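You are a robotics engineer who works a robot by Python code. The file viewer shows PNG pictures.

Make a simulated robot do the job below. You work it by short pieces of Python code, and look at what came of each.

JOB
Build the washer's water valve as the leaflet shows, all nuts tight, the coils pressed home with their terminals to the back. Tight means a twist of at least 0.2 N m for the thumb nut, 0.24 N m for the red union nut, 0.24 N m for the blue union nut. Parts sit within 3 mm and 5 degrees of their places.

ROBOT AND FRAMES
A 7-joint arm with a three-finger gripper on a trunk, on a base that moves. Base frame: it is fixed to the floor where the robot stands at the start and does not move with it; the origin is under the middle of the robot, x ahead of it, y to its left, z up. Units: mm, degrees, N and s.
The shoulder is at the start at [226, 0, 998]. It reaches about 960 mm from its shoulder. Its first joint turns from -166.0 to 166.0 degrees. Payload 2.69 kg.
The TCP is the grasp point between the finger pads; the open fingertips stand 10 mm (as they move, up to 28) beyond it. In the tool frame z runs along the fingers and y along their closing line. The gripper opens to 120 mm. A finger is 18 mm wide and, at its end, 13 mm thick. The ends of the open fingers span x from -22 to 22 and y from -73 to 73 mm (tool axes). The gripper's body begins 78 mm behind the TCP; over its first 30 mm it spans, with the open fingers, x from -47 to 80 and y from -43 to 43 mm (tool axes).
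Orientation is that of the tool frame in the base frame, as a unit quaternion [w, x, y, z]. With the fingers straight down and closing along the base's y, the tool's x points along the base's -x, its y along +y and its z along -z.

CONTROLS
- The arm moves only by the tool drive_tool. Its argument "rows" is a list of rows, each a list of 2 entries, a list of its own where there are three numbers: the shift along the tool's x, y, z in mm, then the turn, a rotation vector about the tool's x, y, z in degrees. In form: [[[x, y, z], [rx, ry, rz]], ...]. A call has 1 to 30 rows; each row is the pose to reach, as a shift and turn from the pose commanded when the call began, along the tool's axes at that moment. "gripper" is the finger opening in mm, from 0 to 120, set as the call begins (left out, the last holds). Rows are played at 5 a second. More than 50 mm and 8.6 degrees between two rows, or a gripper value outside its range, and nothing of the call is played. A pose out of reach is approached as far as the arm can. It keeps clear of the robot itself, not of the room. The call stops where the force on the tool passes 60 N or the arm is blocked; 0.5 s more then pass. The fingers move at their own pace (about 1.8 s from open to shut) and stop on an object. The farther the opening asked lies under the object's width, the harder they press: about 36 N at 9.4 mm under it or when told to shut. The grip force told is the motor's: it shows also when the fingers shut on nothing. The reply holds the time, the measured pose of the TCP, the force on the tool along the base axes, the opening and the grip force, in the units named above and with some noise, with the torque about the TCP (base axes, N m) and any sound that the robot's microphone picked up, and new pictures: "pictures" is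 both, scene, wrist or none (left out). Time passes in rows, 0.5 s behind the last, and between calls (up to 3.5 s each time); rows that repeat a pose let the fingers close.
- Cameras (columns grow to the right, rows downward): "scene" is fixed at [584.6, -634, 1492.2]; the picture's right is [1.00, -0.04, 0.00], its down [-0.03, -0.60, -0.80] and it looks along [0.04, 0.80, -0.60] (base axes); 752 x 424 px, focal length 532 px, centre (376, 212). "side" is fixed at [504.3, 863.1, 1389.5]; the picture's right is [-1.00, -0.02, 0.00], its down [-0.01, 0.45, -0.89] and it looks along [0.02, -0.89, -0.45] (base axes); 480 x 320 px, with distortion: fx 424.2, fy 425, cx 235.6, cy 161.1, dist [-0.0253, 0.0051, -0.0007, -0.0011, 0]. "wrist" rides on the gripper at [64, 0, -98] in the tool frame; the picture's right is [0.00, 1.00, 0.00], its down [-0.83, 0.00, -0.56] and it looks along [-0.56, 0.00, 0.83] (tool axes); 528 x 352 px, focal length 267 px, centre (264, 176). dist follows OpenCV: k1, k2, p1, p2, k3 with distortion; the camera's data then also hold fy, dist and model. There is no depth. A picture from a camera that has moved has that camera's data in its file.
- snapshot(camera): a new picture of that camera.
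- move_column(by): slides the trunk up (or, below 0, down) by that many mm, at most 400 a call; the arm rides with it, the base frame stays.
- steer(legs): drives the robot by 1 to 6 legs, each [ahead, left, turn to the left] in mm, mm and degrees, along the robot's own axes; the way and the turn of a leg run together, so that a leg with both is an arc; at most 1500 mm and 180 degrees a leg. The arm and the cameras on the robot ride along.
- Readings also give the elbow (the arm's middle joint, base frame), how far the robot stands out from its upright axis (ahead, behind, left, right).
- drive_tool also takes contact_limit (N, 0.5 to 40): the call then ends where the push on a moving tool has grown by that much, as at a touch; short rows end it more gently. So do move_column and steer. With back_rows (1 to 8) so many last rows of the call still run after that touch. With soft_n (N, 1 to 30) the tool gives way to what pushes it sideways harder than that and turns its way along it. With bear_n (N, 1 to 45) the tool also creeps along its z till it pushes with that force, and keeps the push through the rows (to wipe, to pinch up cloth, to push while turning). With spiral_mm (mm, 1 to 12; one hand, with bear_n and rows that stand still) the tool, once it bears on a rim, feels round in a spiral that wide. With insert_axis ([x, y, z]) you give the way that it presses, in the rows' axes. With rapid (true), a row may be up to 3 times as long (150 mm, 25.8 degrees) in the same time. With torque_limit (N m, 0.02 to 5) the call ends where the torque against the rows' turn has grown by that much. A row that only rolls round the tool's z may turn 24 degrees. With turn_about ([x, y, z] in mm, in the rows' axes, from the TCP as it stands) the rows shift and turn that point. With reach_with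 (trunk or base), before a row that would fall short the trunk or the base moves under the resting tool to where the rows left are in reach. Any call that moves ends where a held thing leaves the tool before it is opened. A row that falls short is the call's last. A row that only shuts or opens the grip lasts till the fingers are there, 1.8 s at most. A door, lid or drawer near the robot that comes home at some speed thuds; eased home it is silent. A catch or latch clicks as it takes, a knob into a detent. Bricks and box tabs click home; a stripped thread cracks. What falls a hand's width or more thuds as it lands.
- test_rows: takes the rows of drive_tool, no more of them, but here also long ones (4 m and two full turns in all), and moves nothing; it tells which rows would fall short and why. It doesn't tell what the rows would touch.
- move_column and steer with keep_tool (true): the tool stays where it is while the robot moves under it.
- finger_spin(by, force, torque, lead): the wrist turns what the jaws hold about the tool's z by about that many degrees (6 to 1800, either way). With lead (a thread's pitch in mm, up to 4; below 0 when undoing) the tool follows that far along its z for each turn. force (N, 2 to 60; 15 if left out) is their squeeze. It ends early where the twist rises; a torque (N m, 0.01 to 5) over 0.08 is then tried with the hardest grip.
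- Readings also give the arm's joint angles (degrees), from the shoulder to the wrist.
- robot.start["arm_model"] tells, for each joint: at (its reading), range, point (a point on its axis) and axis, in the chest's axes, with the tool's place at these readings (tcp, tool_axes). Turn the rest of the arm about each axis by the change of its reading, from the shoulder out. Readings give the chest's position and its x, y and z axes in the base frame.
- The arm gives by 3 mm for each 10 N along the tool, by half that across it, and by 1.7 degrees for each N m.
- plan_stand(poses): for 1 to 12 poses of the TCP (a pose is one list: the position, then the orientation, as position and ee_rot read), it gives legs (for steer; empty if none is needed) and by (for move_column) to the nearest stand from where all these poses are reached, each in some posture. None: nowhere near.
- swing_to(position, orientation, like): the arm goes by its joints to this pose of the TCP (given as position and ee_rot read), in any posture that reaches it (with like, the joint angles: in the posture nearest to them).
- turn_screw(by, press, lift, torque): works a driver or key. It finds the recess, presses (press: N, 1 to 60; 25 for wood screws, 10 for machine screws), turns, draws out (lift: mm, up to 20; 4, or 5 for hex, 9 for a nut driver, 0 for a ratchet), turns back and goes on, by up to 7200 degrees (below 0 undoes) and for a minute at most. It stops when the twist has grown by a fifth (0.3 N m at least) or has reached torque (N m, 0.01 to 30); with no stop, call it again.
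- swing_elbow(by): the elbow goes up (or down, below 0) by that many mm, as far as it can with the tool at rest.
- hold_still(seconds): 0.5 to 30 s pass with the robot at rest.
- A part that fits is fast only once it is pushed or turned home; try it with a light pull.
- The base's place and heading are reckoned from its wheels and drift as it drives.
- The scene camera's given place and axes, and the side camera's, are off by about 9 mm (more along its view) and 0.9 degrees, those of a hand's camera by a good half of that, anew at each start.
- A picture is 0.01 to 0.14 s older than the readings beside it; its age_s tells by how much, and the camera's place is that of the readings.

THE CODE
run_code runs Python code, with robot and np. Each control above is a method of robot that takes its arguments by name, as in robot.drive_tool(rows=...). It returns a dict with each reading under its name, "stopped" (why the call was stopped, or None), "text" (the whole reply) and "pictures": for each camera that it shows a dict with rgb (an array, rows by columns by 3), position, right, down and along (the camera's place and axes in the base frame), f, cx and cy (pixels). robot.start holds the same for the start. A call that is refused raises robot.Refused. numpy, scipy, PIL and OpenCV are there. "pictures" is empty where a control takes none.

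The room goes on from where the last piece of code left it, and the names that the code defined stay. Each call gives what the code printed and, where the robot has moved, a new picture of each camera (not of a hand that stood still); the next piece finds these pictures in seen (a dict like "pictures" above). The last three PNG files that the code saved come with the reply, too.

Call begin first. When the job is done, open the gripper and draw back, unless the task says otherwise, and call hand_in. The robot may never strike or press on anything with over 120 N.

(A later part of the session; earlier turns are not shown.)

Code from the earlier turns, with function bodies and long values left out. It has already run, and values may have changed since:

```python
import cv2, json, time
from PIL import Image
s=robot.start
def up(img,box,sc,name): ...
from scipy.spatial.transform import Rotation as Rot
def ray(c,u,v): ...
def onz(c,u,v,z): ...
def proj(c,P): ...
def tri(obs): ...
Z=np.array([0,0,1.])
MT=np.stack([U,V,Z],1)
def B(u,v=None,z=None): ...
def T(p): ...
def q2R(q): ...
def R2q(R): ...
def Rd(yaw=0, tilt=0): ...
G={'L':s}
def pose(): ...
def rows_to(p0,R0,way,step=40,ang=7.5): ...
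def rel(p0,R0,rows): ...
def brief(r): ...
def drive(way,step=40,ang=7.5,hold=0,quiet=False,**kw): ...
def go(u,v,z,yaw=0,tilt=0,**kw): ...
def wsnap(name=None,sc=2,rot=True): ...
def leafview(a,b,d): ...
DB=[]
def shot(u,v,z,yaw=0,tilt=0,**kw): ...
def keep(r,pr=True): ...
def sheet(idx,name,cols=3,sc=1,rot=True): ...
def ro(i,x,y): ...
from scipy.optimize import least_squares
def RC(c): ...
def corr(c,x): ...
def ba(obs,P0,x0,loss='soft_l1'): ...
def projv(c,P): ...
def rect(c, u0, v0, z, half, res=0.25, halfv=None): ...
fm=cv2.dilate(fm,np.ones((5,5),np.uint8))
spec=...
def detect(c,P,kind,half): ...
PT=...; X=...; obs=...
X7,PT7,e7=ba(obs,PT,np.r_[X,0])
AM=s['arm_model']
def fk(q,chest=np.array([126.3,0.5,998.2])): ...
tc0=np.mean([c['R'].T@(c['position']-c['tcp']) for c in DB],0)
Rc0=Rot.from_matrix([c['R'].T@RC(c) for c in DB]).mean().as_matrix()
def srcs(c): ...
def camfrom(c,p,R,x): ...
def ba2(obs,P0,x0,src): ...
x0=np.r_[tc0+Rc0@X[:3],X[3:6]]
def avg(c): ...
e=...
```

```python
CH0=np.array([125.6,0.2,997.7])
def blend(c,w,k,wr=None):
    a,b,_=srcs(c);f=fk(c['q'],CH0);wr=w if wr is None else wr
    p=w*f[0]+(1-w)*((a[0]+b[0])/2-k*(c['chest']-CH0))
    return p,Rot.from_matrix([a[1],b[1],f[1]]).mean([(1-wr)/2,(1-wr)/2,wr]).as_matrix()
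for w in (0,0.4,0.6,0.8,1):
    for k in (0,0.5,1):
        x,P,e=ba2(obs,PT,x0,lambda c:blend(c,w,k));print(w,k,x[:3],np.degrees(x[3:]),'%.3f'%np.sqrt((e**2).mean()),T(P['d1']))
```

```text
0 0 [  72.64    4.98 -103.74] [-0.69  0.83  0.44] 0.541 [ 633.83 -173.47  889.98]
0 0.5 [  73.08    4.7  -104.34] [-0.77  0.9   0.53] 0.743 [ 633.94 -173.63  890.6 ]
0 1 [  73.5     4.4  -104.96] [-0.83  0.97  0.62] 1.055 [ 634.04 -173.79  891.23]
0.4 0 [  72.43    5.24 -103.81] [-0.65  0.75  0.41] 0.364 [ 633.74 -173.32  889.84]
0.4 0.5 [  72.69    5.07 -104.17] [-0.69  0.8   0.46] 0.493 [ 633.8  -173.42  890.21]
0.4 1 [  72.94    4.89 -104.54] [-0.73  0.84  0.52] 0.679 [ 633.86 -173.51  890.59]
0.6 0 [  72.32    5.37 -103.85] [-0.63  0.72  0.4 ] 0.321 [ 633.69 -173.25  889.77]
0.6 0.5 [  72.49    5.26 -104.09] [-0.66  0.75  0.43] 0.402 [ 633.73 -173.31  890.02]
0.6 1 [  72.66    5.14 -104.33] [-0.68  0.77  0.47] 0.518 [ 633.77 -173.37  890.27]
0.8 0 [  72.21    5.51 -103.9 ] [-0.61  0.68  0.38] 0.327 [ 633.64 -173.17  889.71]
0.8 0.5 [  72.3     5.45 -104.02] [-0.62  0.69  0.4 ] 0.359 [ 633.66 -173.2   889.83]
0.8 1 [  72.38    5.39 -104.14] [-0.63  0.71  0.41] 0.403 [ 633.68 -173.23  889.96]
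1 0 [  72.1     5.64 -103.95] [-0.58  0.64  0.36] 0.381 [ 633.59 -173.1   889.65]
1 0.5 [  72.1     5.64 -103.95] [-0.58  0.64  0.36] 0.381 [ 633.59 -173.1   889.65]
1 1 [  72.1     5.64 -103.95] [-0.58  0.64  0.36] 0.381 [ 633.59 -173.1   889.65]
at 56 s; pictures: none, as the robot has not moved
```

```python
XC,PT,e=ba2(obs,PT,x0,lambda c:blend(c,0.68,0));print(XC[:3],np.degrees(XC[3:]),np.sqrt((e**2).mean()))
for k in PT: print(k,T(PT[k]))
def cam(i):
    c=DB[i] if isinstance(i,(int,np.integer)) else i
    p,R=c['pose'] if 'pose' in c else blend(c,0.68,0)
    d=camfrom(c,p,R,XC);d['p']=p;d['Rt']=R
    return d
def est(r):
    f=fk(r['joint angles'],CH0);p=np.array(r['position'],float);R=q2R(r['ee_rot'])
    if np.linalg.norm(f[0]-p)>4: print('!! FK and TCP differ',f[0]-p); return p,R
    if 'wrist' in r.get('pictures',{}):
        c=dict(r['pictures']['wrist']);c.update(tcp=p,R=R,q=r['joint angles'],chest=CH0);return blend(c,0.68,0)
    return 0.8*f[0]+0.2*p,Rot.from_matrix([R,f[1]]).mean([0.25,0.75]).as_matrix()
def pose(): return est(G['L'])
def brief(r):
    p,R=est(r);p=T(p);x=MT.T@R[:,0];z=MT.T@R[:,2]
    print('t%.0f'%r['clock'],'uvz',p,'yaw %.1f'%np.degrees(np.arctan2(-x[1],-x[0])),'z(%.3f %.3f)'%(z[0],z[1]),'F',T(r['contact_force']).round(1),'M',T(r['moment']),'gap',r['finger_gap'],r['grip_force'],'j7',r['joint angles'][6],'stop:',r['stopped'])
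def topview(i,u0,v0,z,hu,hv,res=0.25,grid=10):
    im,uu,vv,_=rect(cam(i),u0,v0,z,hu,res,hv);im=im.copy()
    for u in np.arange(np.ceil((u0-hu)/grid)*grid,u0+hu,grid):
        y=int(round((u0+hu-u)/res));cv2.line(im,(0,y),(8,y),(0,255,0),1);cv2.putText(im,'%d'%u,(10,y+4),0,0.4,(0,255,0),1)
        for v in np.arange(np.ceil((v0-hv)/grid)*grid,v0+hv,grid):
            x=int(round((v0+hv-v)/res));cv2.circle(im,(x,y),1,(0,255,0),-1)
    for v in np.arange(np.ceil((v0-hv)/grid)*grid,v0+hv,grid):
        x=int(round((v0+hv-v)/res));cv2.line(im,(x,0),(x,8),(0,255,0),1);cv2.putText(im,'%d'%v,(x-14,20),0,0.35,(0,255,0),1)
    return im
def save(im,n): Image.fromarray(np.ascontiguousarray(im)).save(n)
save(np.hstack([topview(4,690,0,864,160,75),topview(14,690,0,864,160,75)]),'a.png')
save(np.hstack([topview(8,655,-385,864,115,100),topview(20,655,-385,864,115,100)]),'b.png')
```

```text
[  72.28    5.43 -103.87] [-0.62  0.7   0.39] 0.3169235998060186
cold [ 577.67 -248.89  866.14]
d0 [ 634.92 -125.25  889.75]
d1 [ 633.67 -173.22  889.75]
d2 [ 632.39 -221.19  890.03]
hot [581.84 -94.73 866.68]
p0 [724.93 -85.63 877.49]
p1 [ 723.95 -127.58  877.54]
p2 [ 722.57 -175.54  877.88]
p3 [ 721.27 -223.5   877.71]
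p4 [ 720.15 -265.6   877.54]
at 56 s; pictures: a.png, b.png
```

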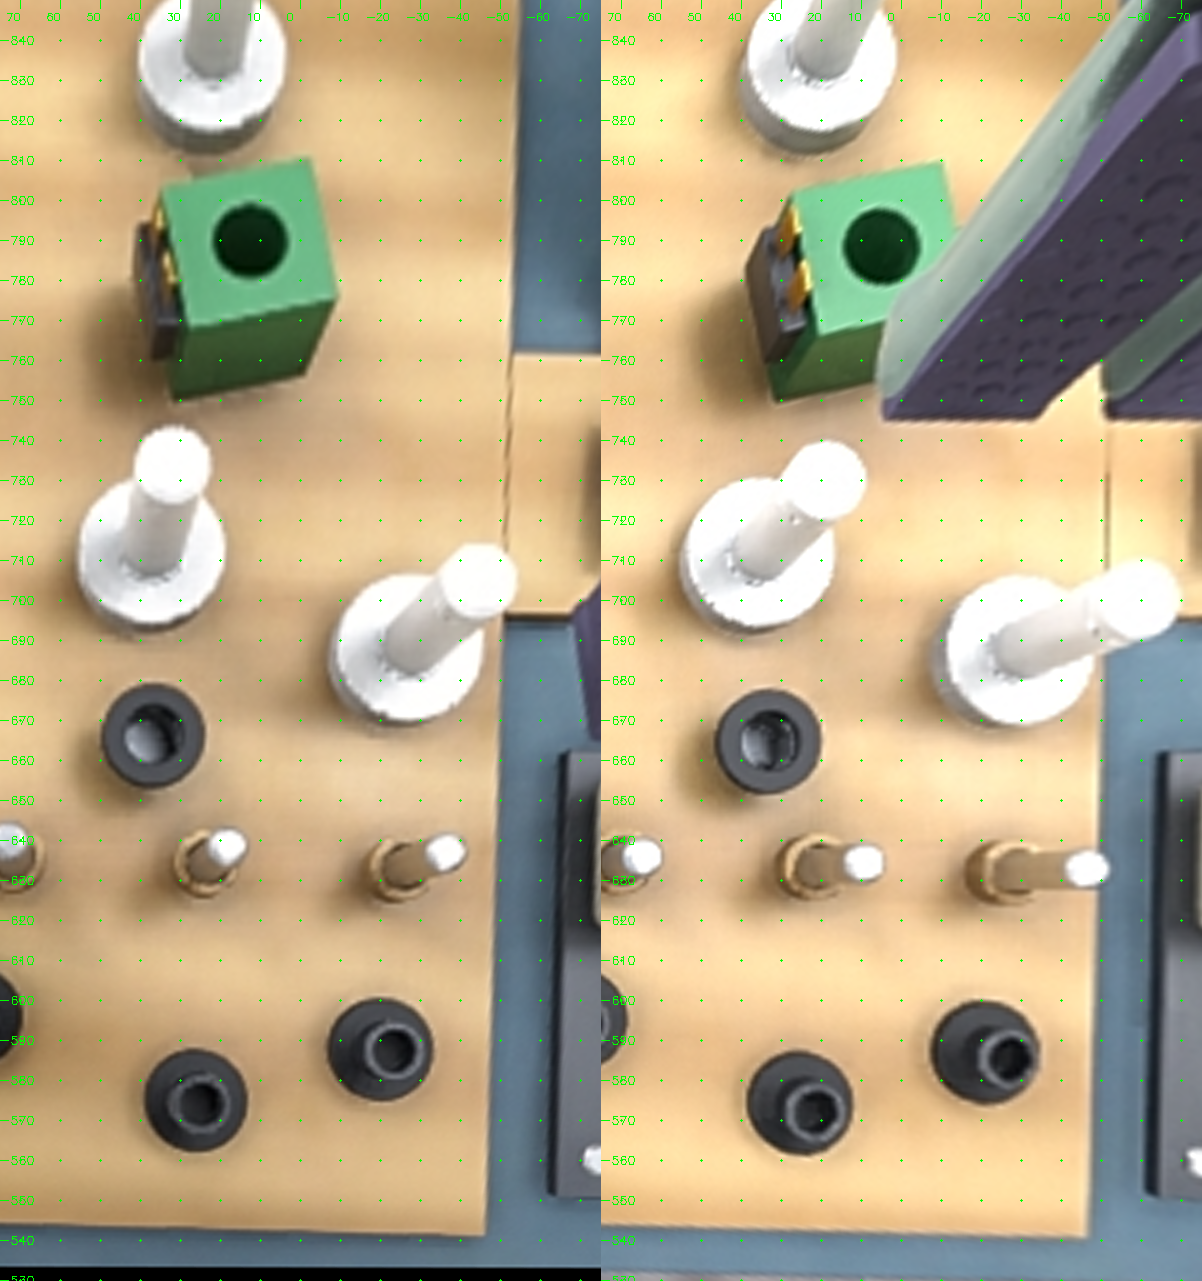

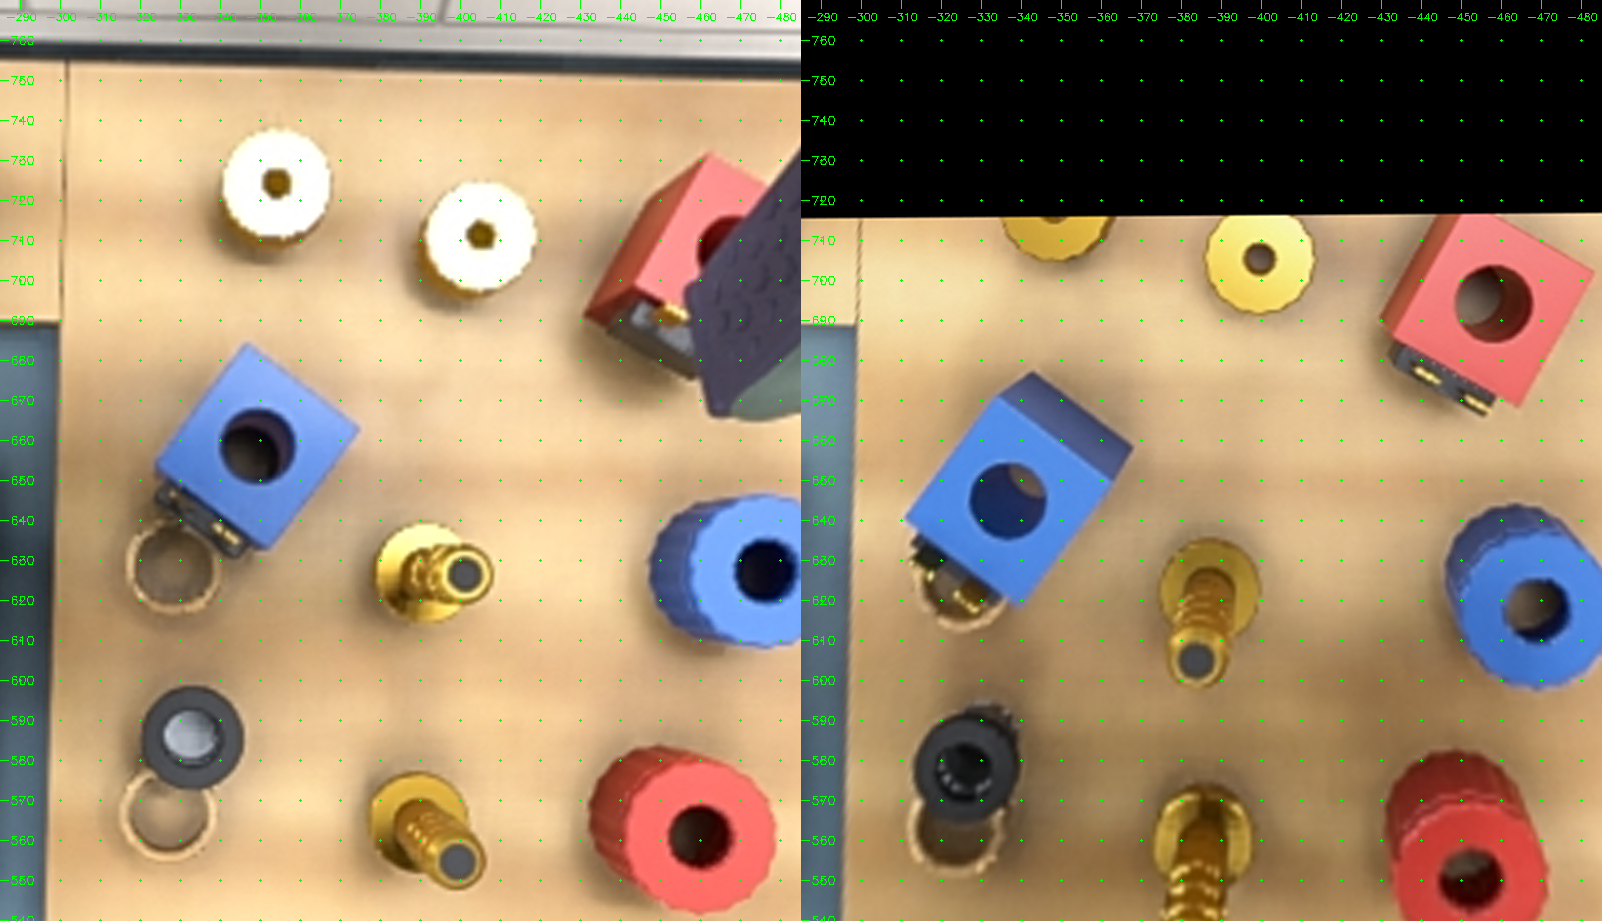

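```python
d=PT['d0']-PT['d2'];TH=np.arctan2(d[1],d[0])-np.pi/2;print(np.degrees(TH))
U=np.array([np.cos(TH),np.sin(TH),0]);V=np.array([-np.sin(TH),np.cos(TH),0]);MT=np.stack([U,V,Z],1)
for k in PT: print(k,T(PT[k]))
def keep(r,pr=True):
    c=dict(r['pictures']['wrist']);c['tcp']=np.array(r['position']);c['R']=q2R(r['ee_rot']);c['q']=np.array(r['joint angles']);c['gap']=r['finger_gap']
    c['chest']=np.array(r['chest position']);c['pose']=est(r)
    DB.append(c)
    if pr: print('#%d'%(len(DB)-1),end=' ');brief(r)
    return len(DB)-1
go(620,0,1000,-150,quiet=True)
for a in [(600,40,960,-90,0),(600,40,950,-45,10),(590,30,950,0,15),(600,-100,950,0,15),(600,-200,950,-20,15),(630,-160,960,-90,10)]:
    shot(*a)
sheet(range(25,31),'a.png',2,1.5)
```

```text
21.489473026709778
cold [ 584.03 -233.57  866.14]
d0 [ 638.   -108.47  889.75]
d1 [ 638.01 -156.45  889.75]
d2 [ 638.   -204.45  890.03]
hot [584.14 -79.36 866.68]
p0 [726.94 -66.49 877.49]
p1 [ 727.06 -108.45  877.54]
p2 [ 726.95 -156.43  877.88]
p3 [ 726.91 -204.41  877.71]
p4 [ 726.9  -246.52  877.54]
#25 t61 uvz [600.55  39.98 960.49] yaw -89.8 z(0.001 -0.001) F [-0.3  0.   0.1] M [ 0.01 -0.01 -0.01] gap 120.2 0.2 j7 -14.3 stop: None
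#26 t63 uvz [600.14  40.08 947.94] yaw -45.1 z(0.121 -0.115) F [ 0.3 -1.5  0.1] M [ 0.02 -0.01  0.  ] gap 119.7 0.0 j7 -54.4 stop: None
#27 t65 uvz [589.39  29.74 950.56] yaw -0.1 z(0.260 -0.010) F [-0.2  0.9  0.3] M [-0.03  0.03  0.02] gap 119.7 0.1 j7 -97.1 stop: None
#28 t66 uvz [601.61 -99.49 951.45] yaw -0.0 z(0.257 0.006) F [-0.6 -0.3  0.3] M [0.   0.   0.03] gap 119.7 0.1 j7 -117.4 stop: None
#29 t68 uvz [ 598.71 -199.91  950.82] yaw -19.9 z(0.241 -0.089) F [-0.4  0.1  0.4] M [ 0.02 -0.03  0.  ] gap 119.7 0.1 j7 -112.8 stop: None
#30 t70 uvz [ 630.55 -160.51  958.87] yaw -90.2 z(0.000 -0.172) F [-0.1  0.6  1.1] M [-0.04 -0.01  0.  ] gap 119.7 0.1 j7 -42.7 stop: None
at 70 s; pictures: scene, wrist, side, a.png
```

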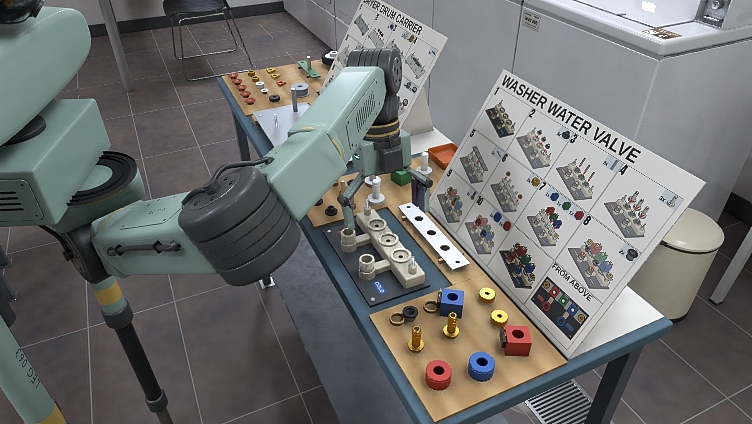

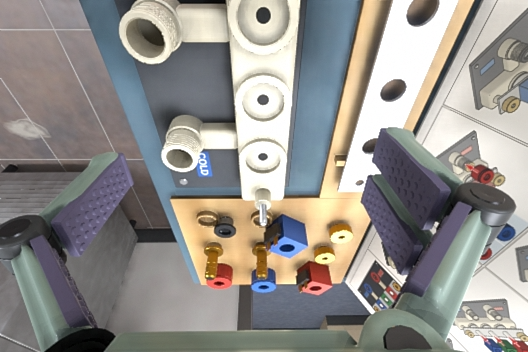

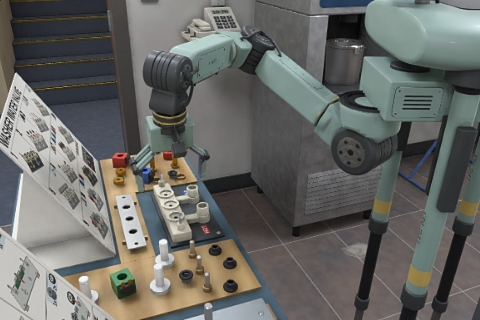

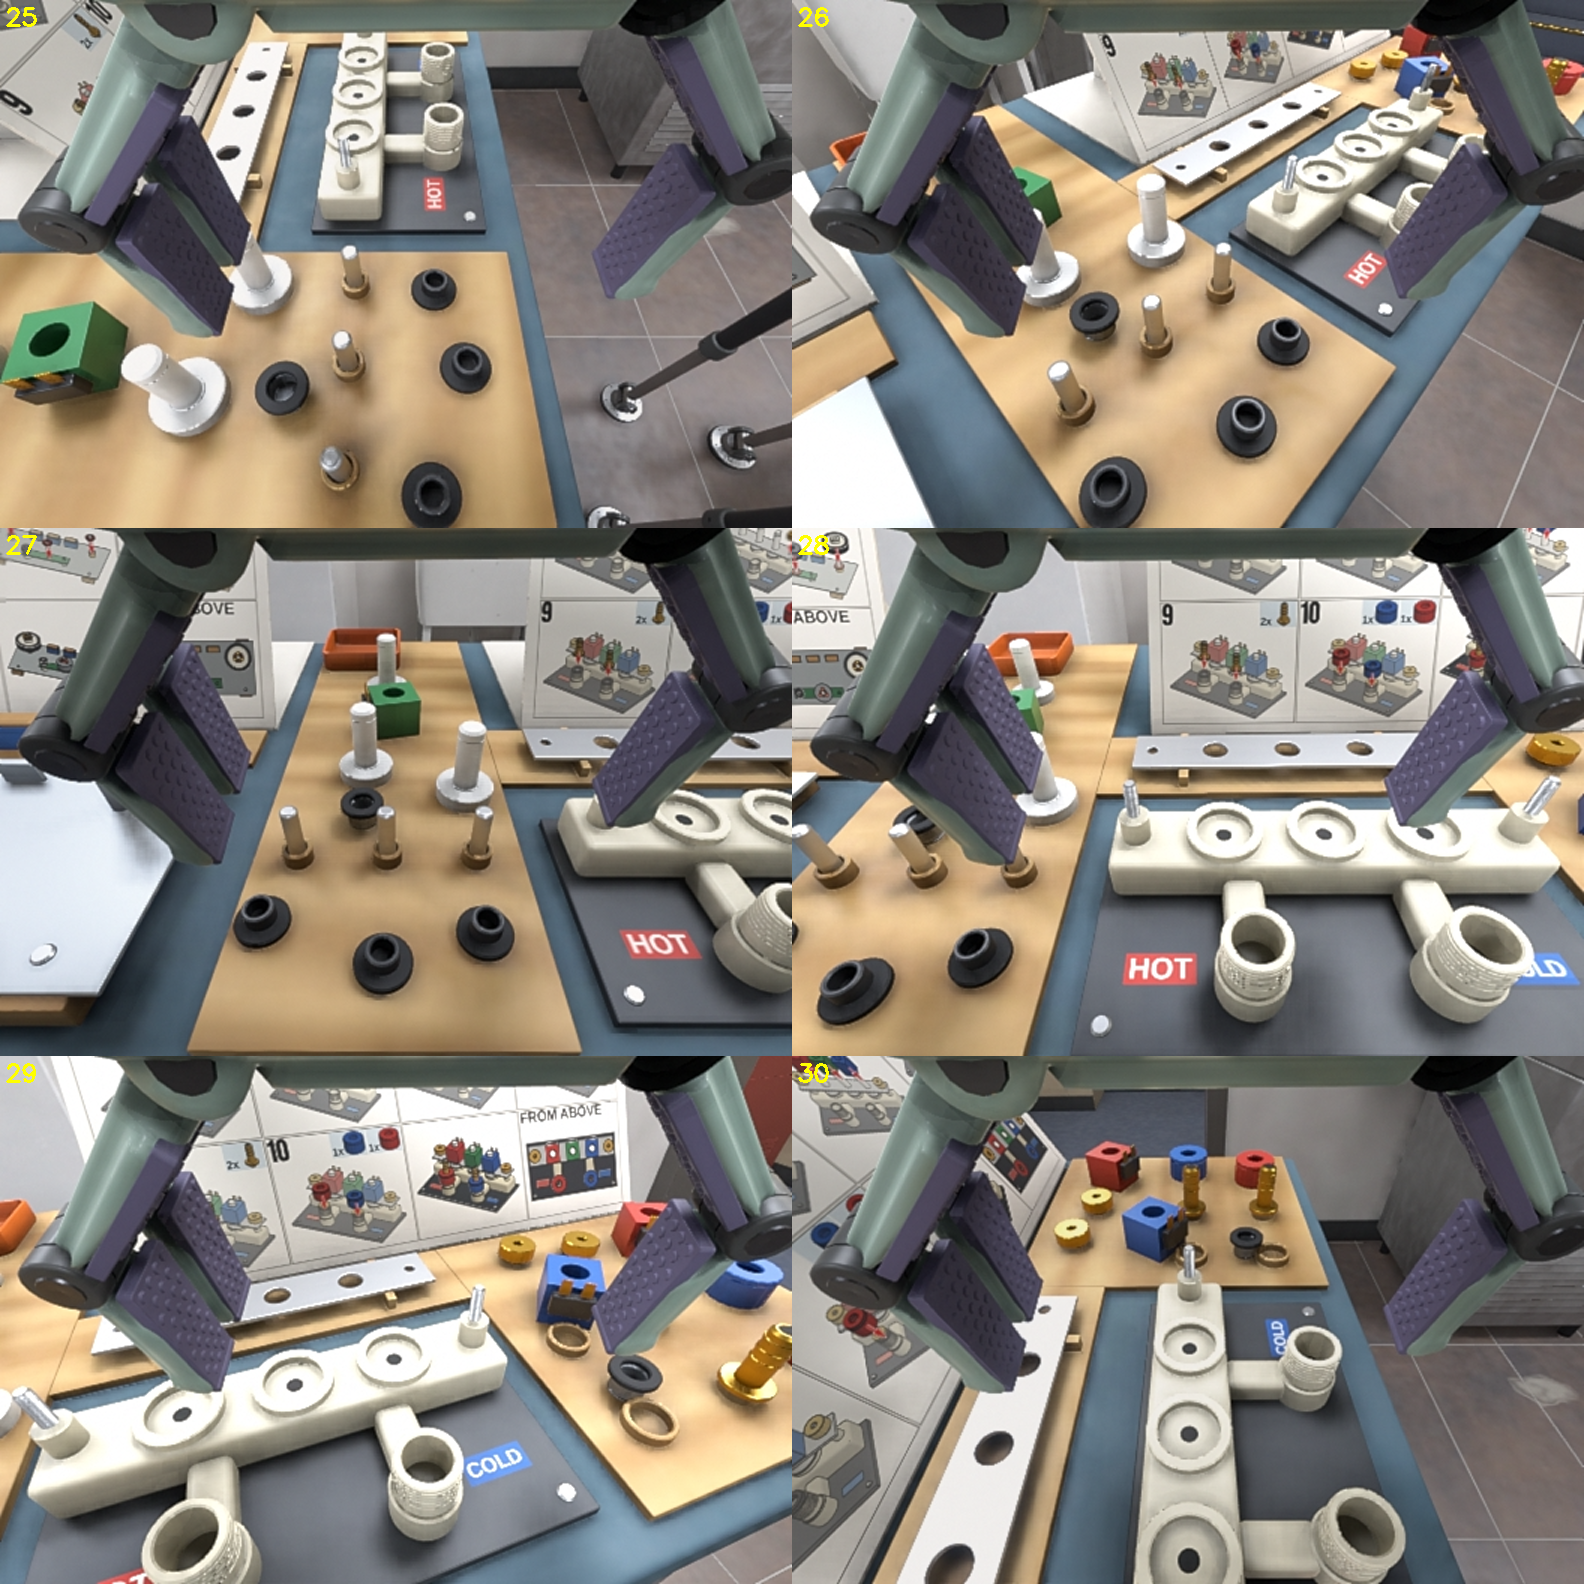

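```python
from scipy.optimize import minimize
from scipy.ndimage import map_coordinates, gaussian_filter
def circ(u,v,z,r,n=72,a0=0,a1=360):
    a=np.radians(np.linspace(a0,a1,n,endpoint=False))
    return np.stack([u+r*np.cos(a),v+r*np.sin(a),np.full(n,z)],1)@MT.T
def vis(c,px):
    ok=(px[:,0]>2)&(px[:,0]<525)&(px[:,1]>2)&(px[:,1]<349)
    if c['gap']>115:
        ii=np.clip(px.round().astype(int),0,[527,351]);ok&=fm[ii[:,1],ii[:,0]]==0
    return ok
def edge_score(cs,u,v,z,r,sig=0.7,cap=25):
    tot=0;n=0
    for c in cs:
        key='g%.1f'%sig
        if key not in c: c[key]=gaussian_filter(c['rgb'].astype(np.float32),(sig,sig,0))
        g=c[key];p=projv(c,circ(u,v,z,r));t=np.roll(p,-1,0)-np.roll(p,1,0);nn=np.stack([t[:,1],-t[:,0]],1);nn/=np.linalg.norm(nn,axis=1)[:,None]
        a=p+nn*.6;b=p-nn*.6
        d=np.sqrt(sum((map_coordinates(g[...,k],a.T[::-1],order=1,mode='nearest')-map_coordinates(g[...,k],b.T[::-1],order=1,mode='nearest'))**2 for k in range(3)))
        tot+=np.sum(np.log1p(d/cap)*c.get('ok',1));n+=len(d)
    return tot/n
def fitc(ids,u,v,z,r,free=(0,1,2,3),pr=True):
    cs=[]
    for i in ids:
        c=cam(i) if not isinstance(i,dict) else dict(i)
        if (B(u,v,z)-c['position'])@c['along']<40: continue
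        ok=vis(c,projv(c,circ(u,v,z,r)))
        if ok.mean()>0.7: c['ok']=ok;cs.append(c)
    x=np.array([u,v,z,r],float);free=list(free)
    for sig in (1.3,0.7):
        def f(y):
            xx=x.copy();xx[free]=y;return -edge_score(cs,*xx,sig)
        y0=x[free];o=minimize(f,y0,method='Nelder-Mead',options=dict(initial_simplex=np.vstack([y0,y0+0.6*np.eye(len(y0))]),xatol=0.02,fatol=1e-4));x[free]=o.x
    if pr: print('circle',x,'d=%.1f'%(2*x[3]),'n',len(cs),'score %.2f'%-o.fun)
    return x
def crop(i,P,circs=(),half=28,size=392,lines=(),rot=True):
    c=cam(i) if not(isinstance(i,dict) and 'Rt' in i) else i
    Pb=B(P);ctr=proj(c,Pb);h=half*c['f']/((Pb-c['position'])@c['along']);sc=size/(2*h);sg=-1 if rot else 1
    A=np.array([[sg*sc,0,size/2-sg*sc*ctr[0]],[0,sg*sc,size/2-sg*sc*ctr[1]]])
    im=cv2.warpAffine(c['rgb'],A,(size,size),flags=cv2.INTER_CUBIC)
    cols=[(0,255,0),(255,0,255),(0,255,255),(255,255,0),(255,80,80)]
    for k,cc in enumerate(circs):
        for p in projv(c,circ(*cc,n=36))@A[:,:2].T+A[:,2]: cv2.circle(im,tuple((p*8).round().astype(int).tolist()),8,cols[k%5],-1,cv2.LINE_AA,3)
    for k,l in enumerate(lines):
        p=projv(c,np.array(l,float)@MT.T)@A[:,:2].T+A[:,2];cv2.polylines(im,[(p*8).round().astype(np.int32)],False,cols[k%5],1,cv2.LINE_AA,3)
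    if not isinstance(i,dict): cv2.putText(im,str(i),(3,16),0,0.6,(255,0,0),2)
    return im
def grid(ims,name,cols=4):
    ims=list(ims)
    while len(ims)%cols: ims.append(np.zeros_like(ims[0]))
    save(np.vstack([np.hstack(ims[i:i+cols]) for i in range(0,len(ims),cols)]),name)
def old(u,v): # old 23deg frame -> new
    a=np.radians(23);return T([u*np.cos(a)-v*np.sin(a),u*np.sin(a)+v*np.cos(a),0])[:2]
Lm=[3,4,5,14,15,16,24,25,26,27]
dia=[]
for p in [old(587.5,-20),old(574.5,26),old(594.5,81)]:
    a=fitc(Lm,*p,866,12.5);b=fitc(Lm,*a[:2],877,4.5);dia.append((a,b))
seat=[fitc([0,1,2,12,13,18,22,23,28,29,30],638,v,894,13) for v in (-108.45,-156.45,-204.45)]
a,b=dia[0]
grid([crop(i,[*a[:2],870],[a,b],20) for i in (4,25,26,27)]+[crop(i,[638,-156.45,892],[seat[1],(638,-156.45,889.8,3.6)],25) for i in (1,28,29,30)],'a.png')
```

```text
circle [587.77  -2.74 868.37  13.  ] d=26.0 n 10 score 1.35
circle [588.01  -2.74 879.49   4.9 ] d=9.8 n 10 score 1.17
circle [574.06  42.2  868.45  12.99] d=26.0 n 10 score 1.31
circle [574.16  42.34 879.23   4.96] d=9.9 n 10 score 1.08
circle [593.38  97.76 868.93  12.86] d=25.7 n 10 score 1.18
circle [593.43  98.11 879.28   5.03] d=10.1 n 10 score 1.00
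circle [ 638.18 -108.5   894.73   13.54] d=27.1 n 8 score 1.07
circle [ 638.11 -156.56  894.78   13.53] d=27.1 n 11 score 1.00
circle [ 638.03 -204.51  894.73   13.54] d=27.1 n 9 score 0.98
at 70 s; pictures: a.png
```

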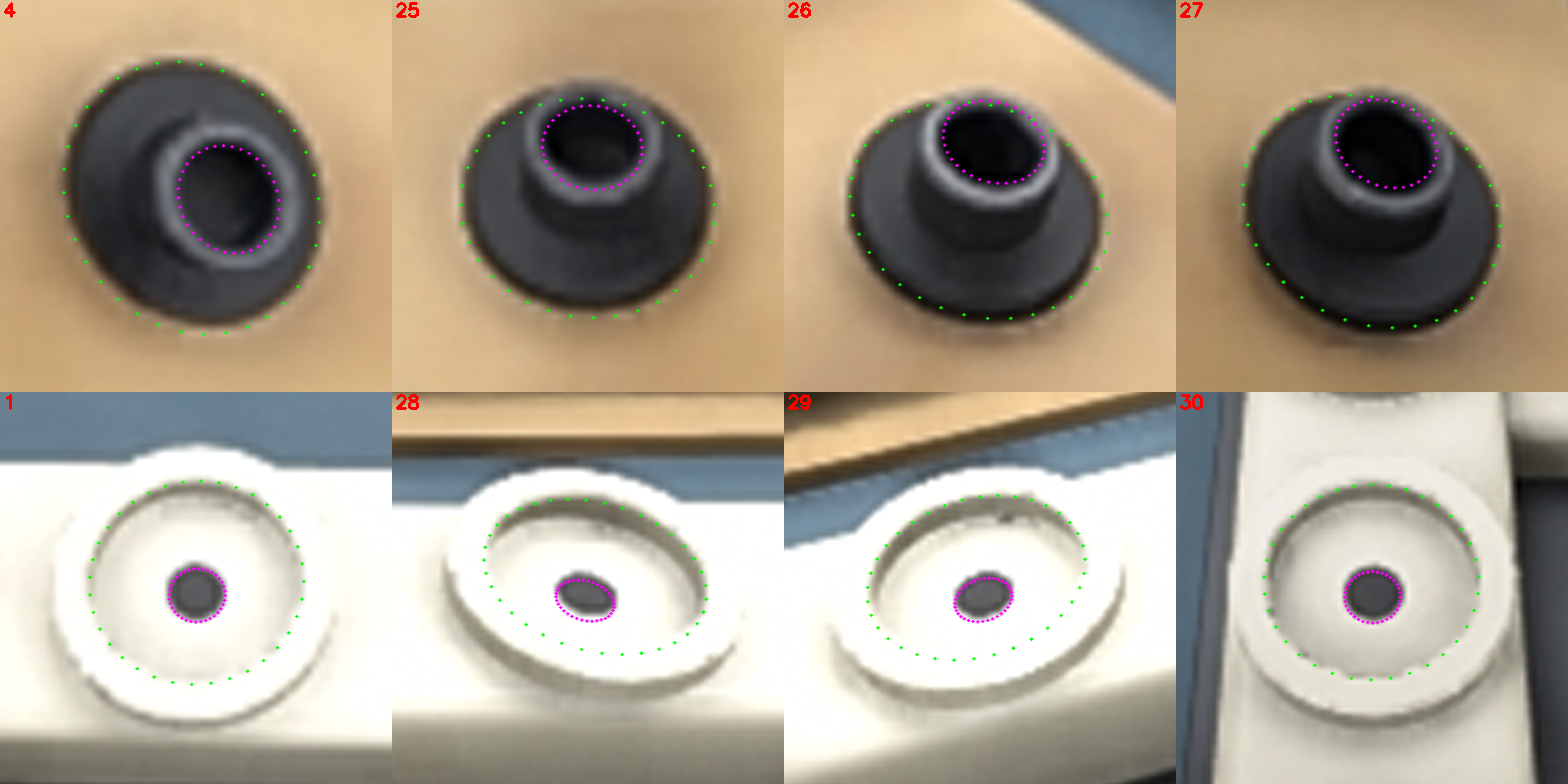

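```python
def pk(i,x,y,sc=1.5): # point picked on an upscaled rotated picture
    return (cam(i),527-((x+.5)/sc-.5),351-((y+.5)/sc-.5))
def tt(*l):
    P,e=tri(l);print(T(P),e);return T(P)
print('plunger tops')
pl=[tt(pk(25,350,252),pk(26,1223-792,248),pk(27,484,812-528)),tt(pk(25,343,339),pk(26,1152-792,302),pk(27,386,812-528)),tt(pk(25,331,454),pk(26,1059-792,371),pk(27,289,812-528))]
print('tube tops')
tb=[tt(pk(26,1151-792,183),pk(27,473,728-528),pk(14,731-528,523-352,1)),tt(pk(25,143,360),pk(27,363,709-528),pk(14,687-528,589-352,1)),tt(pk(27,386,637-528),pk(14,543-528,573-352,1),pk(4,833-528,384-352,1))]
print('stud tops')
tt(pk(25,343,142),pk(26,1292-792,158),pk(28,1130-792,784-528));tt(pk(28,1552-792,783-528),pk(29,480,1290-1056),pk(30,1189-792,1248-1056))
print('inlets')
i0=tt(pk(25,443,116),pk(28,1259-792,936-528),pk(29,187,1536-1056),pk(30,1369-792,1519-1056));i1=tt(pk(25,437,53),pk(28,1490-792,937-528),pk(29,430,1455-1056),pk(30,1315-792,1348-1056))
print('strainers')
f0=tt(pk(25,282,386),pk(26,1095-792,314),pk(27,362,803-528));f1=tt(pk(29,635,1373-1056),pk(30,1248-792,1238-1056),pk(9,189,1351-1056,1),pk(20,872-528,1247-1056,1))
Vm=[0,1,2,5,6,7,12,13,17,18,22,23,28,29,30]
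inl=[fitc(Vm,*p,9.5) for p in (i0,i1)]
Rm=[0,7,8,9,10,11,19,20,21,29]
stn=[fitc(Lm,*f0,11.5),fitc(Rm,*f1,11.5)]
grid([crop(i,pl[1]-[0,0,16],[(*pl[1],4),(*pl[1][:2],876,7),(*pl[1][:2],867,7)],28) for i in (25,26,27,28)]+[crop(i,tb[0]-[0,0,22],[(*tb[0],7),(*tb[0][:2],874,17),(*tb[0][:2],867,17)],36) for i in (14,26,27,3)]+[crop(i,inl[0][:3]-[0,0,12],[inl[0],(*inl[0][:3],13)],30) for i in (25,28,29,30)]+[crop(i,stn[0][:3]-[0,0,6],[stn[0],(*stn[0][:2],867,8)],20) for i in (25,26,27,14)],'a.png')
```

```text
plunger tops
[631.72  -5.53 900.46] [0.9, 0.5, 0.64]
[631.46  41.36 900.24] [0.77, 0.55, 0.33]
[632.18  87.93 899.41] [1.29, 1.01, 0.36]
tube tops
[683.93  -5.1  913.86] [0.43, 0.66, 0.48]
[707.33  56.29 913.47] [0.94, 0.68, 0.27]
[827.22  45.77 913.16] [0.16, 1.05, 0.94]
stud tops
[638.26 -66.25 921.61] [0.75, 0.26, 0.93]
[ 637.61 -247.07  921.99] [0.47, 0.32, 0.48]
inlets
[ 577.88 -117.    902.62] [1.55, 0.58, 0.32, 1.79]
[ 578.23 -197.03  900.94] [0.8, 0.83, 1.36, 1.49]
strainers
[660.96  55.84 878.7 ] [1.25, 1.01, 0.38]
[ 596.37 -316.73  881.12] [0.32, 1.11, 0.84, 0.74]
circle [ 578.24 -116.49  901.56    9.28] d=18.6 n 15 score 1.62
circle [ 578.23 -196.49  901.69    9.24] d=18.5 n 14 score 1.64
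circle [660.33  56.2  881.34  12.35] d=24.7 n 10 score 1.16
circle [ 597.06 -316.53  881.04   12.43] d=24.9 n 10 score 1.15
at 70 s; pictures: a.png
```

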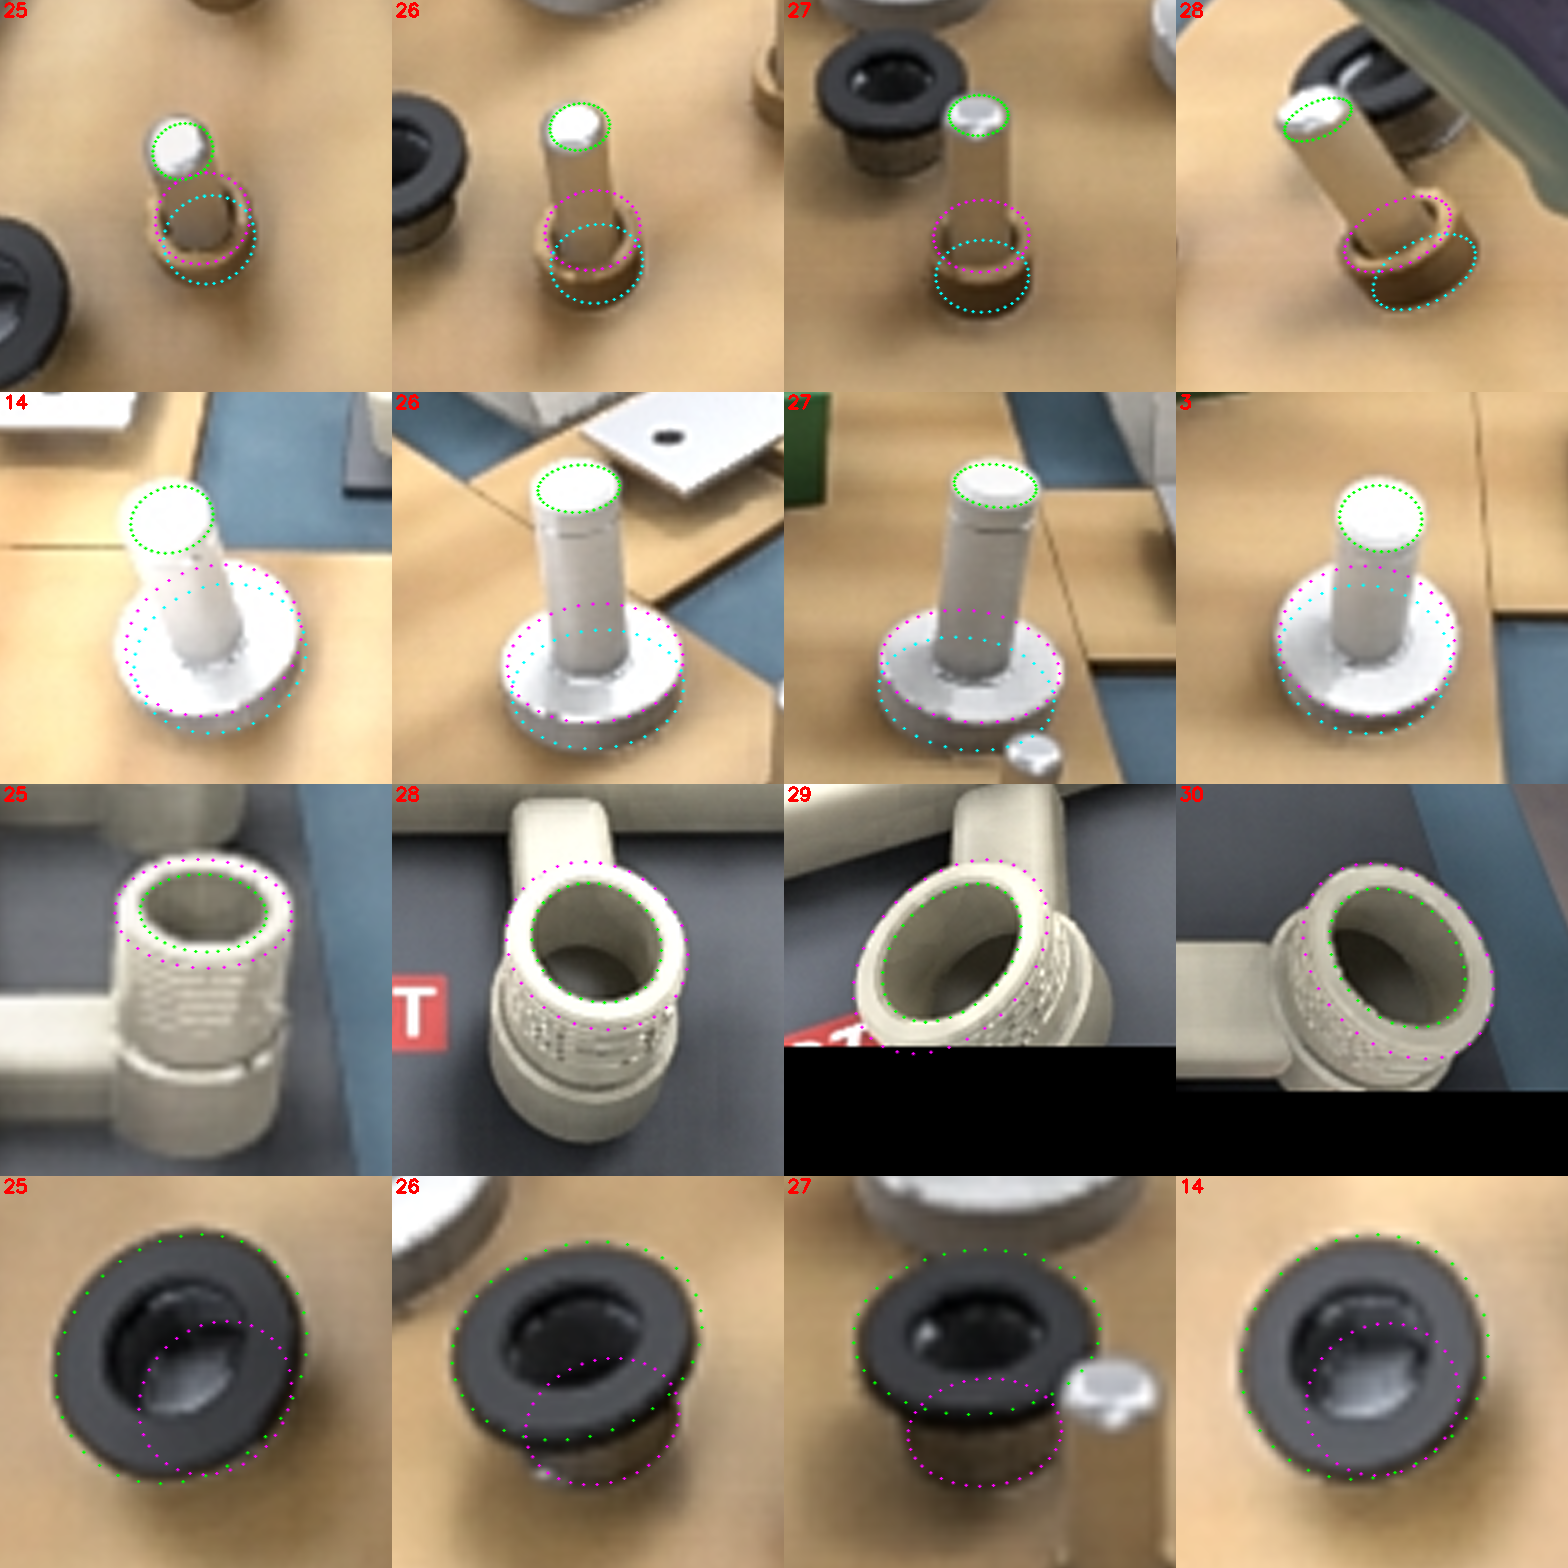

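```python
def mv(du=0,dv=0,dz=0,step=40,hold=0,n=None,quiet=False,**kw):
    # relative straight move in the table frame
    p0,R0=pose();d=R0.T@B(du,dv,dz);n=n or int(max(1,np.ceil(np.linalg.norm(d)/step)))
    rows=[[(d*i/n).tolist(),[0,0,0]] for i in range(1,n+1)];rows+=[rows[-1]]*hold
    r=robot.drive_tool(rows=rows,**kw);G['L']=r
    if not quiet: brief(r)
    return r
def grip(g,n=None,**kw):
    r=robot.drive_tool(rows=[[[0,0,0],[0,0,0]]]*(n or 3),gripper=g,**kw);G['L']=r;brief(r);return r
go(660,-60,1000,-30,gripper=13)
go(735,-10,960,0,hold=2)
r=go(735,-10,905,0,hold=2,pictures='wrist');i=keep(r)
r=mv(dz=-22,step=1.5,contact_limit=3);print(r['text'])
```

```text
t72 uvz [659.49 -58.28 999.71] yaw -29.9 z(0.003 -0.001) F [ 0.1 -0.5 -0.5] M [0.   0.   0.01] gap 12.7 0.0 j7 -93.5 stop: None
t74 uvz [734.33 -10.51 958.16] yaw 0.3 z(0.000 0.000) F [-0.   0.5  0. ] M [-0.01  0.    0.04] gap 12.7 0.0 j7 -126.9 stop: None
t75 uvz [735.84 -10.86 906.69] yaw -0.2 z(0.003 -0.001) F [-0.4 -0.2  0.5] M [-0.02  0.04  0.  ] gap 12.7 0.1 j7 -125.2 stop: None
#31 t75 uvz [735.84 -10.86 906.69] yaw -0.2 z(0.003 -0.001) F [-0.4 -0.2  0.5] M [-0.02  0.04  0.  ] gap 12.7 0.1 j7 -125.2 stop: None
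t77 uvz [735.73 -11.23 893.25] yaw -0.3 z(0.002 -0.000) F [-0.7  0.2 -0.1] M [0.03 0.04 0.  ] gap 12.7 0.0 j7 -125.0 stop: stopped in row 11: the force on the tool changed by as much as was asked; the commanded pose now lies on the row's line, as far along as the tool got
clock: 77.4
position: [688.0, 259.3, 893.6]
ee_rot: [0.001, -0.185, 0.983, 0.0]
contact_force: [-0.7, -0.1, -0.1]
moment: [0.01, 0.05, 0.0]
finger_gap: 12.7
grip_force: 0.0
joint angles: [18.6, 101.7, -81.9, 93.2, -77.9, 97.2, -125.0]
elbow: [570.6, -79.9, 1076.2]
joints allow a turn about the tool's z of: [300.0, -40.0]
trunk travel left (down, up): [-575.0, 38.0]
robot x, y, heading: [0.6, -0.2, 0.0]
stands out: [738.0, 306.0, 308.0, 306.0]
chest position: [126.7, -0.9, 998.3]
chest axes: [[1.0, 0.0, 0.0], [0.0, 1.0, 0.0], [0.0, 0.0, 1.0]]
stopped in row 11: the force on the tool changed by as much as was asked; the commanded pose now lies on the row's line, as far along as the tool got
at 77 s; pictures: scene, wrist, side
```

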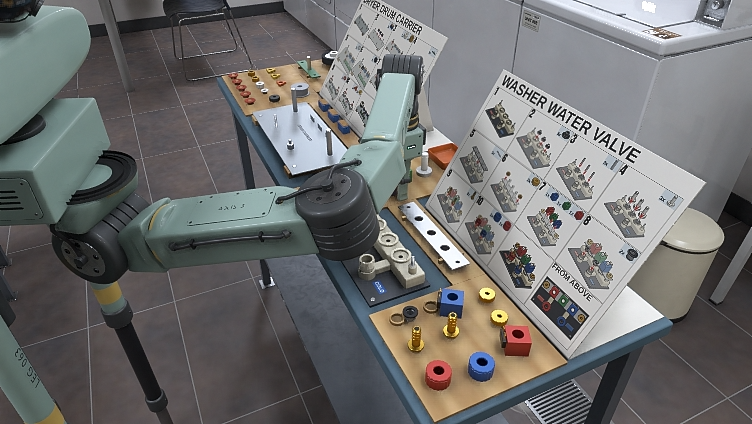

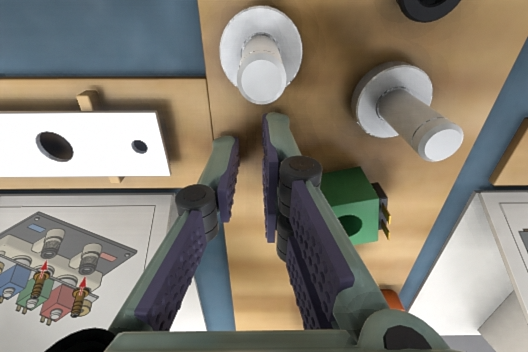

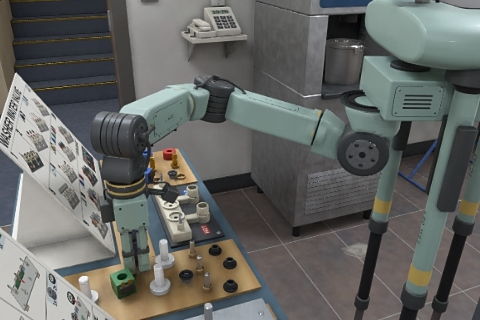

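```python
mv(dz=15,hold=1)
for d in [(0,0,0),(0.5,0,0),(0.5,0,0),(0,0.5,0),(0,0.5,0),(-1,-1,0),(0,0,-3),(0,0,-3),(0,0,6),(0,0,10),(0,0,-10),(0,0,30),(0,0,-30)]:
    print(d,end=' ');mv(*d,hold=1,pictures='wrist')
```

```text
t78 uvz [735.65 -10.56 908.01] yaw -0.2 z(0.002 -0.000) F [-0.1 -0.4 -0.6] M [ 0.01 -0.02 -0.01] gap 12.7 0.0 j7 -125.3 stop: None
(0, 0, 0) t79 uvz [735.95 -10.91 908.01] yaw -0.2 z(0.003 -0.001) F [ 1.1  0.1 -0.1] M [-0.05 -0.01  0.03] gap 12.7 0.1 j7 -125.3 stop: None
(0.5, 0, 0) t79 uvz [735.95 -10.91 907.99] yaw -0.2 z(0.003 -0.001) F [-0.6  0.6  0.1] M [-0.    0.02  0.02] gap 12.7 0.0 j7 -125.3 stop: None
(0.5, 0, 0) t80 uvz [736.75 -11.78 908.54] yaw -0.2 z(0.002 -0.001) F [ 0.2 -0.5  0.3] M [0.01 0.01 0.02] gap 12.7 0.2 j7 -125.5 stop: None
(0, 0.5, 0) t80 uvz [737.27 -10.47 907.13] yaw -0.2 z(0.003 -0.001) F [ 0.3 -0.3  0.7] M [-0.02  0.02 -0.01] gap 12.7 0.2 j7 -125.4 stop: None
(0, 0.5, 0) t81 uvz [737.62 -10.4  908.41] yaw -0.3 z(0.003 -0.000) F [ 0.6  0.3 -0.3] M [-0.02 -0.03  0.  ] gap 12.7 0.0 j7 -125.4 stop: None
(-1, -1, 0) t81 uvz [736.07 -10.7  907.91] yaw -0.2 z(0.003 -0.001) F [-0.8 -0.   0.8] M [ 0.03 -0.01  0.01] gap 12.7 0.0 j7 -125.3 stop: None
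(0, 0, -3) t82 uvz [735.93 -11.37 904.67] yaw -0.3 z(0.002 -0.000) F [-0.4 -0.6 -0.1] M [-0.01 -0.03  0.02] gap 12.7 0.2 j7 -125.2 stop: None
(0, 0, -3) t82 uvz [736.25 -10.61 901.49] yaw -0.2 z(0.003 0.000) F [-0.5 -0.1 -0.1] M [-0.01  0.    0.  ] gap 12.7 0.0 j7 -125.2 stop: None
(0, 0, 6) t83 uvz [735.98 -10.93 907.15] yaw -0.2 z(0.002 -0.000) F [0.6 0.7 0. ] M [ 0.01 -0.01 -0.01] gap 12.7 0.1 j7 -125.3 stop: None
(0, 0, 10) t84 uvz [736.24 -11.43 917.92] yaw -0.3 z(0.002 -0.000) F [-0.6 -0.3  0.7] M [-0.04  0.01 -0.01] gap 12.7 0.1 j7 -125.5 stop: None
(0, 0, -10) t84 uvz [735.88 -11.06 907.46] yaw -0.2 z(0.002 -0.001) F [-0.1  0.3  0.1] M [ 0.01 -0.    0.02] gap 12.7 0.0 j7 -125.3 stop: None
(0, 0, 30) t85 uvz [735.66 -10.67 937.22] yaw -0.2 z(0.002 -0.000) F [ 0.3 -0.9  1.1] M [ 0.01  0.04 -0.02] gap 12.7 0.1 j7 -125.9 stop: None
(0, 0, -30) t86 uvz [736.02 -10.98 908.85] yaw -0.3 z(0.002 -0.000) F [-0.3 -0.8  0.2] M [ 0.02 -0.02 -0.02] gap 12.7 0.0 j7 -125.3 stop: None
at 86 s; pictures: scene, wrist, side
```

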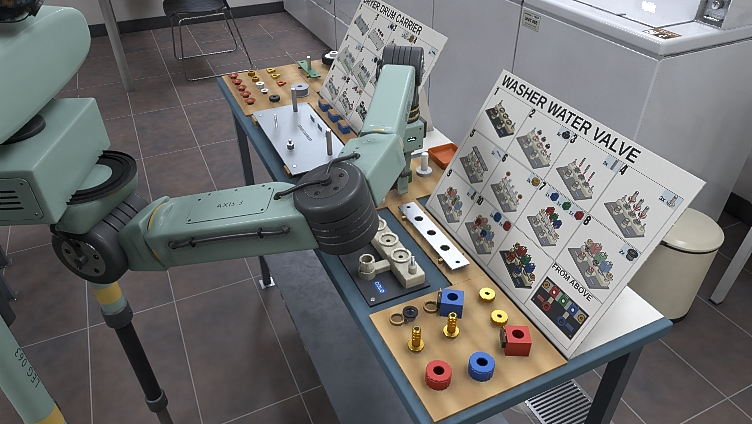

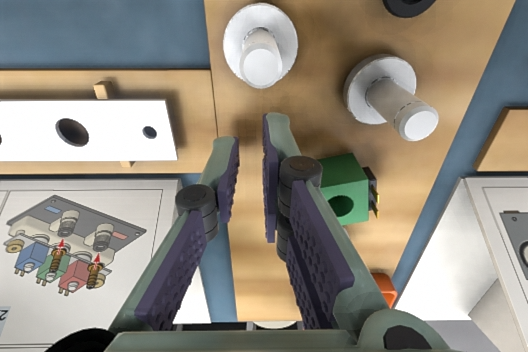

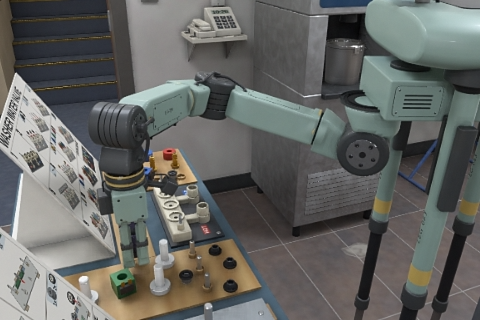

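```python
def goto(u,v,z,yaw=0,tilt=0,tol=0.6,**kw):
    r=go(u,v,z,yaw,tilt,hold=1,quiet=True,pictures='wrist',**kw)
    if r['stopped']: brief(r);raise RuntimeError(r['stopped'])
    for k in range(2):
        p,R=pose()
        if np.linalg.norm(T(p)-[u,v,z])<tol and np.degrees(Rot.from_matrix(R.T@Rd(yaw,tilt)).magnitude())<0.2: break
        r=go(u,v,z,yaw,tilt,hold=1,quiet=True,pictures='wrist')
    return keep(r)
def look():
    r=robot.drive_tool(rows=[[[0,0,0],[0,0,0]]]*2,pictures='wrist');G['L']=r;return keep(r)
mv(dz=55,gripper=26)
go(590,-3,962,0)
i=goto(587.9,-2.75,914,0)
a=fitc([i],587.9,-2.75,868.5,13,free=(0,1));b=fitc([i],587.9,-2.75,879.3,4.95,free=(0,1))
grid([crop(i,[587.9,-2.75,875],[a,b],40,700)],'a.png',1)
```

```text
t87 uvz [736.28 -11.29 962.68] yaw -0.2 z(0.002 -0.001) F [ 0.4 -0.1 -0.6] M [ 0.01  0.04 -0.03] gap 26.0 0.1 j7 -126.8 stop: None
t88 uvz [588.69  -2.18 964.15] yaw -0.3 z(0.008 -0.003) F [0.  0.6 0. ] M [-0.02  0.02  0.  ] gap 26.0 0.1 j7 -107.7 stop: None
#32 t90 uvz [587.74  -3.12 913.14] yaw -0.2 z(-0.006 0.000) F [ 0.2 -1.1  0.3] M [-0.03  0.01  0.  ] gap 26.0 0.1 j7 -106.9 stop: None
circle [587.6  -3.  868.5  13. ] d=26.0 n 1 score 1.19
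circle [587.45  -2.84 879.3    4.95] d=9.9 n 1 score 0.93
at 90 s; pictures: scene, wrist, side, a.png
```

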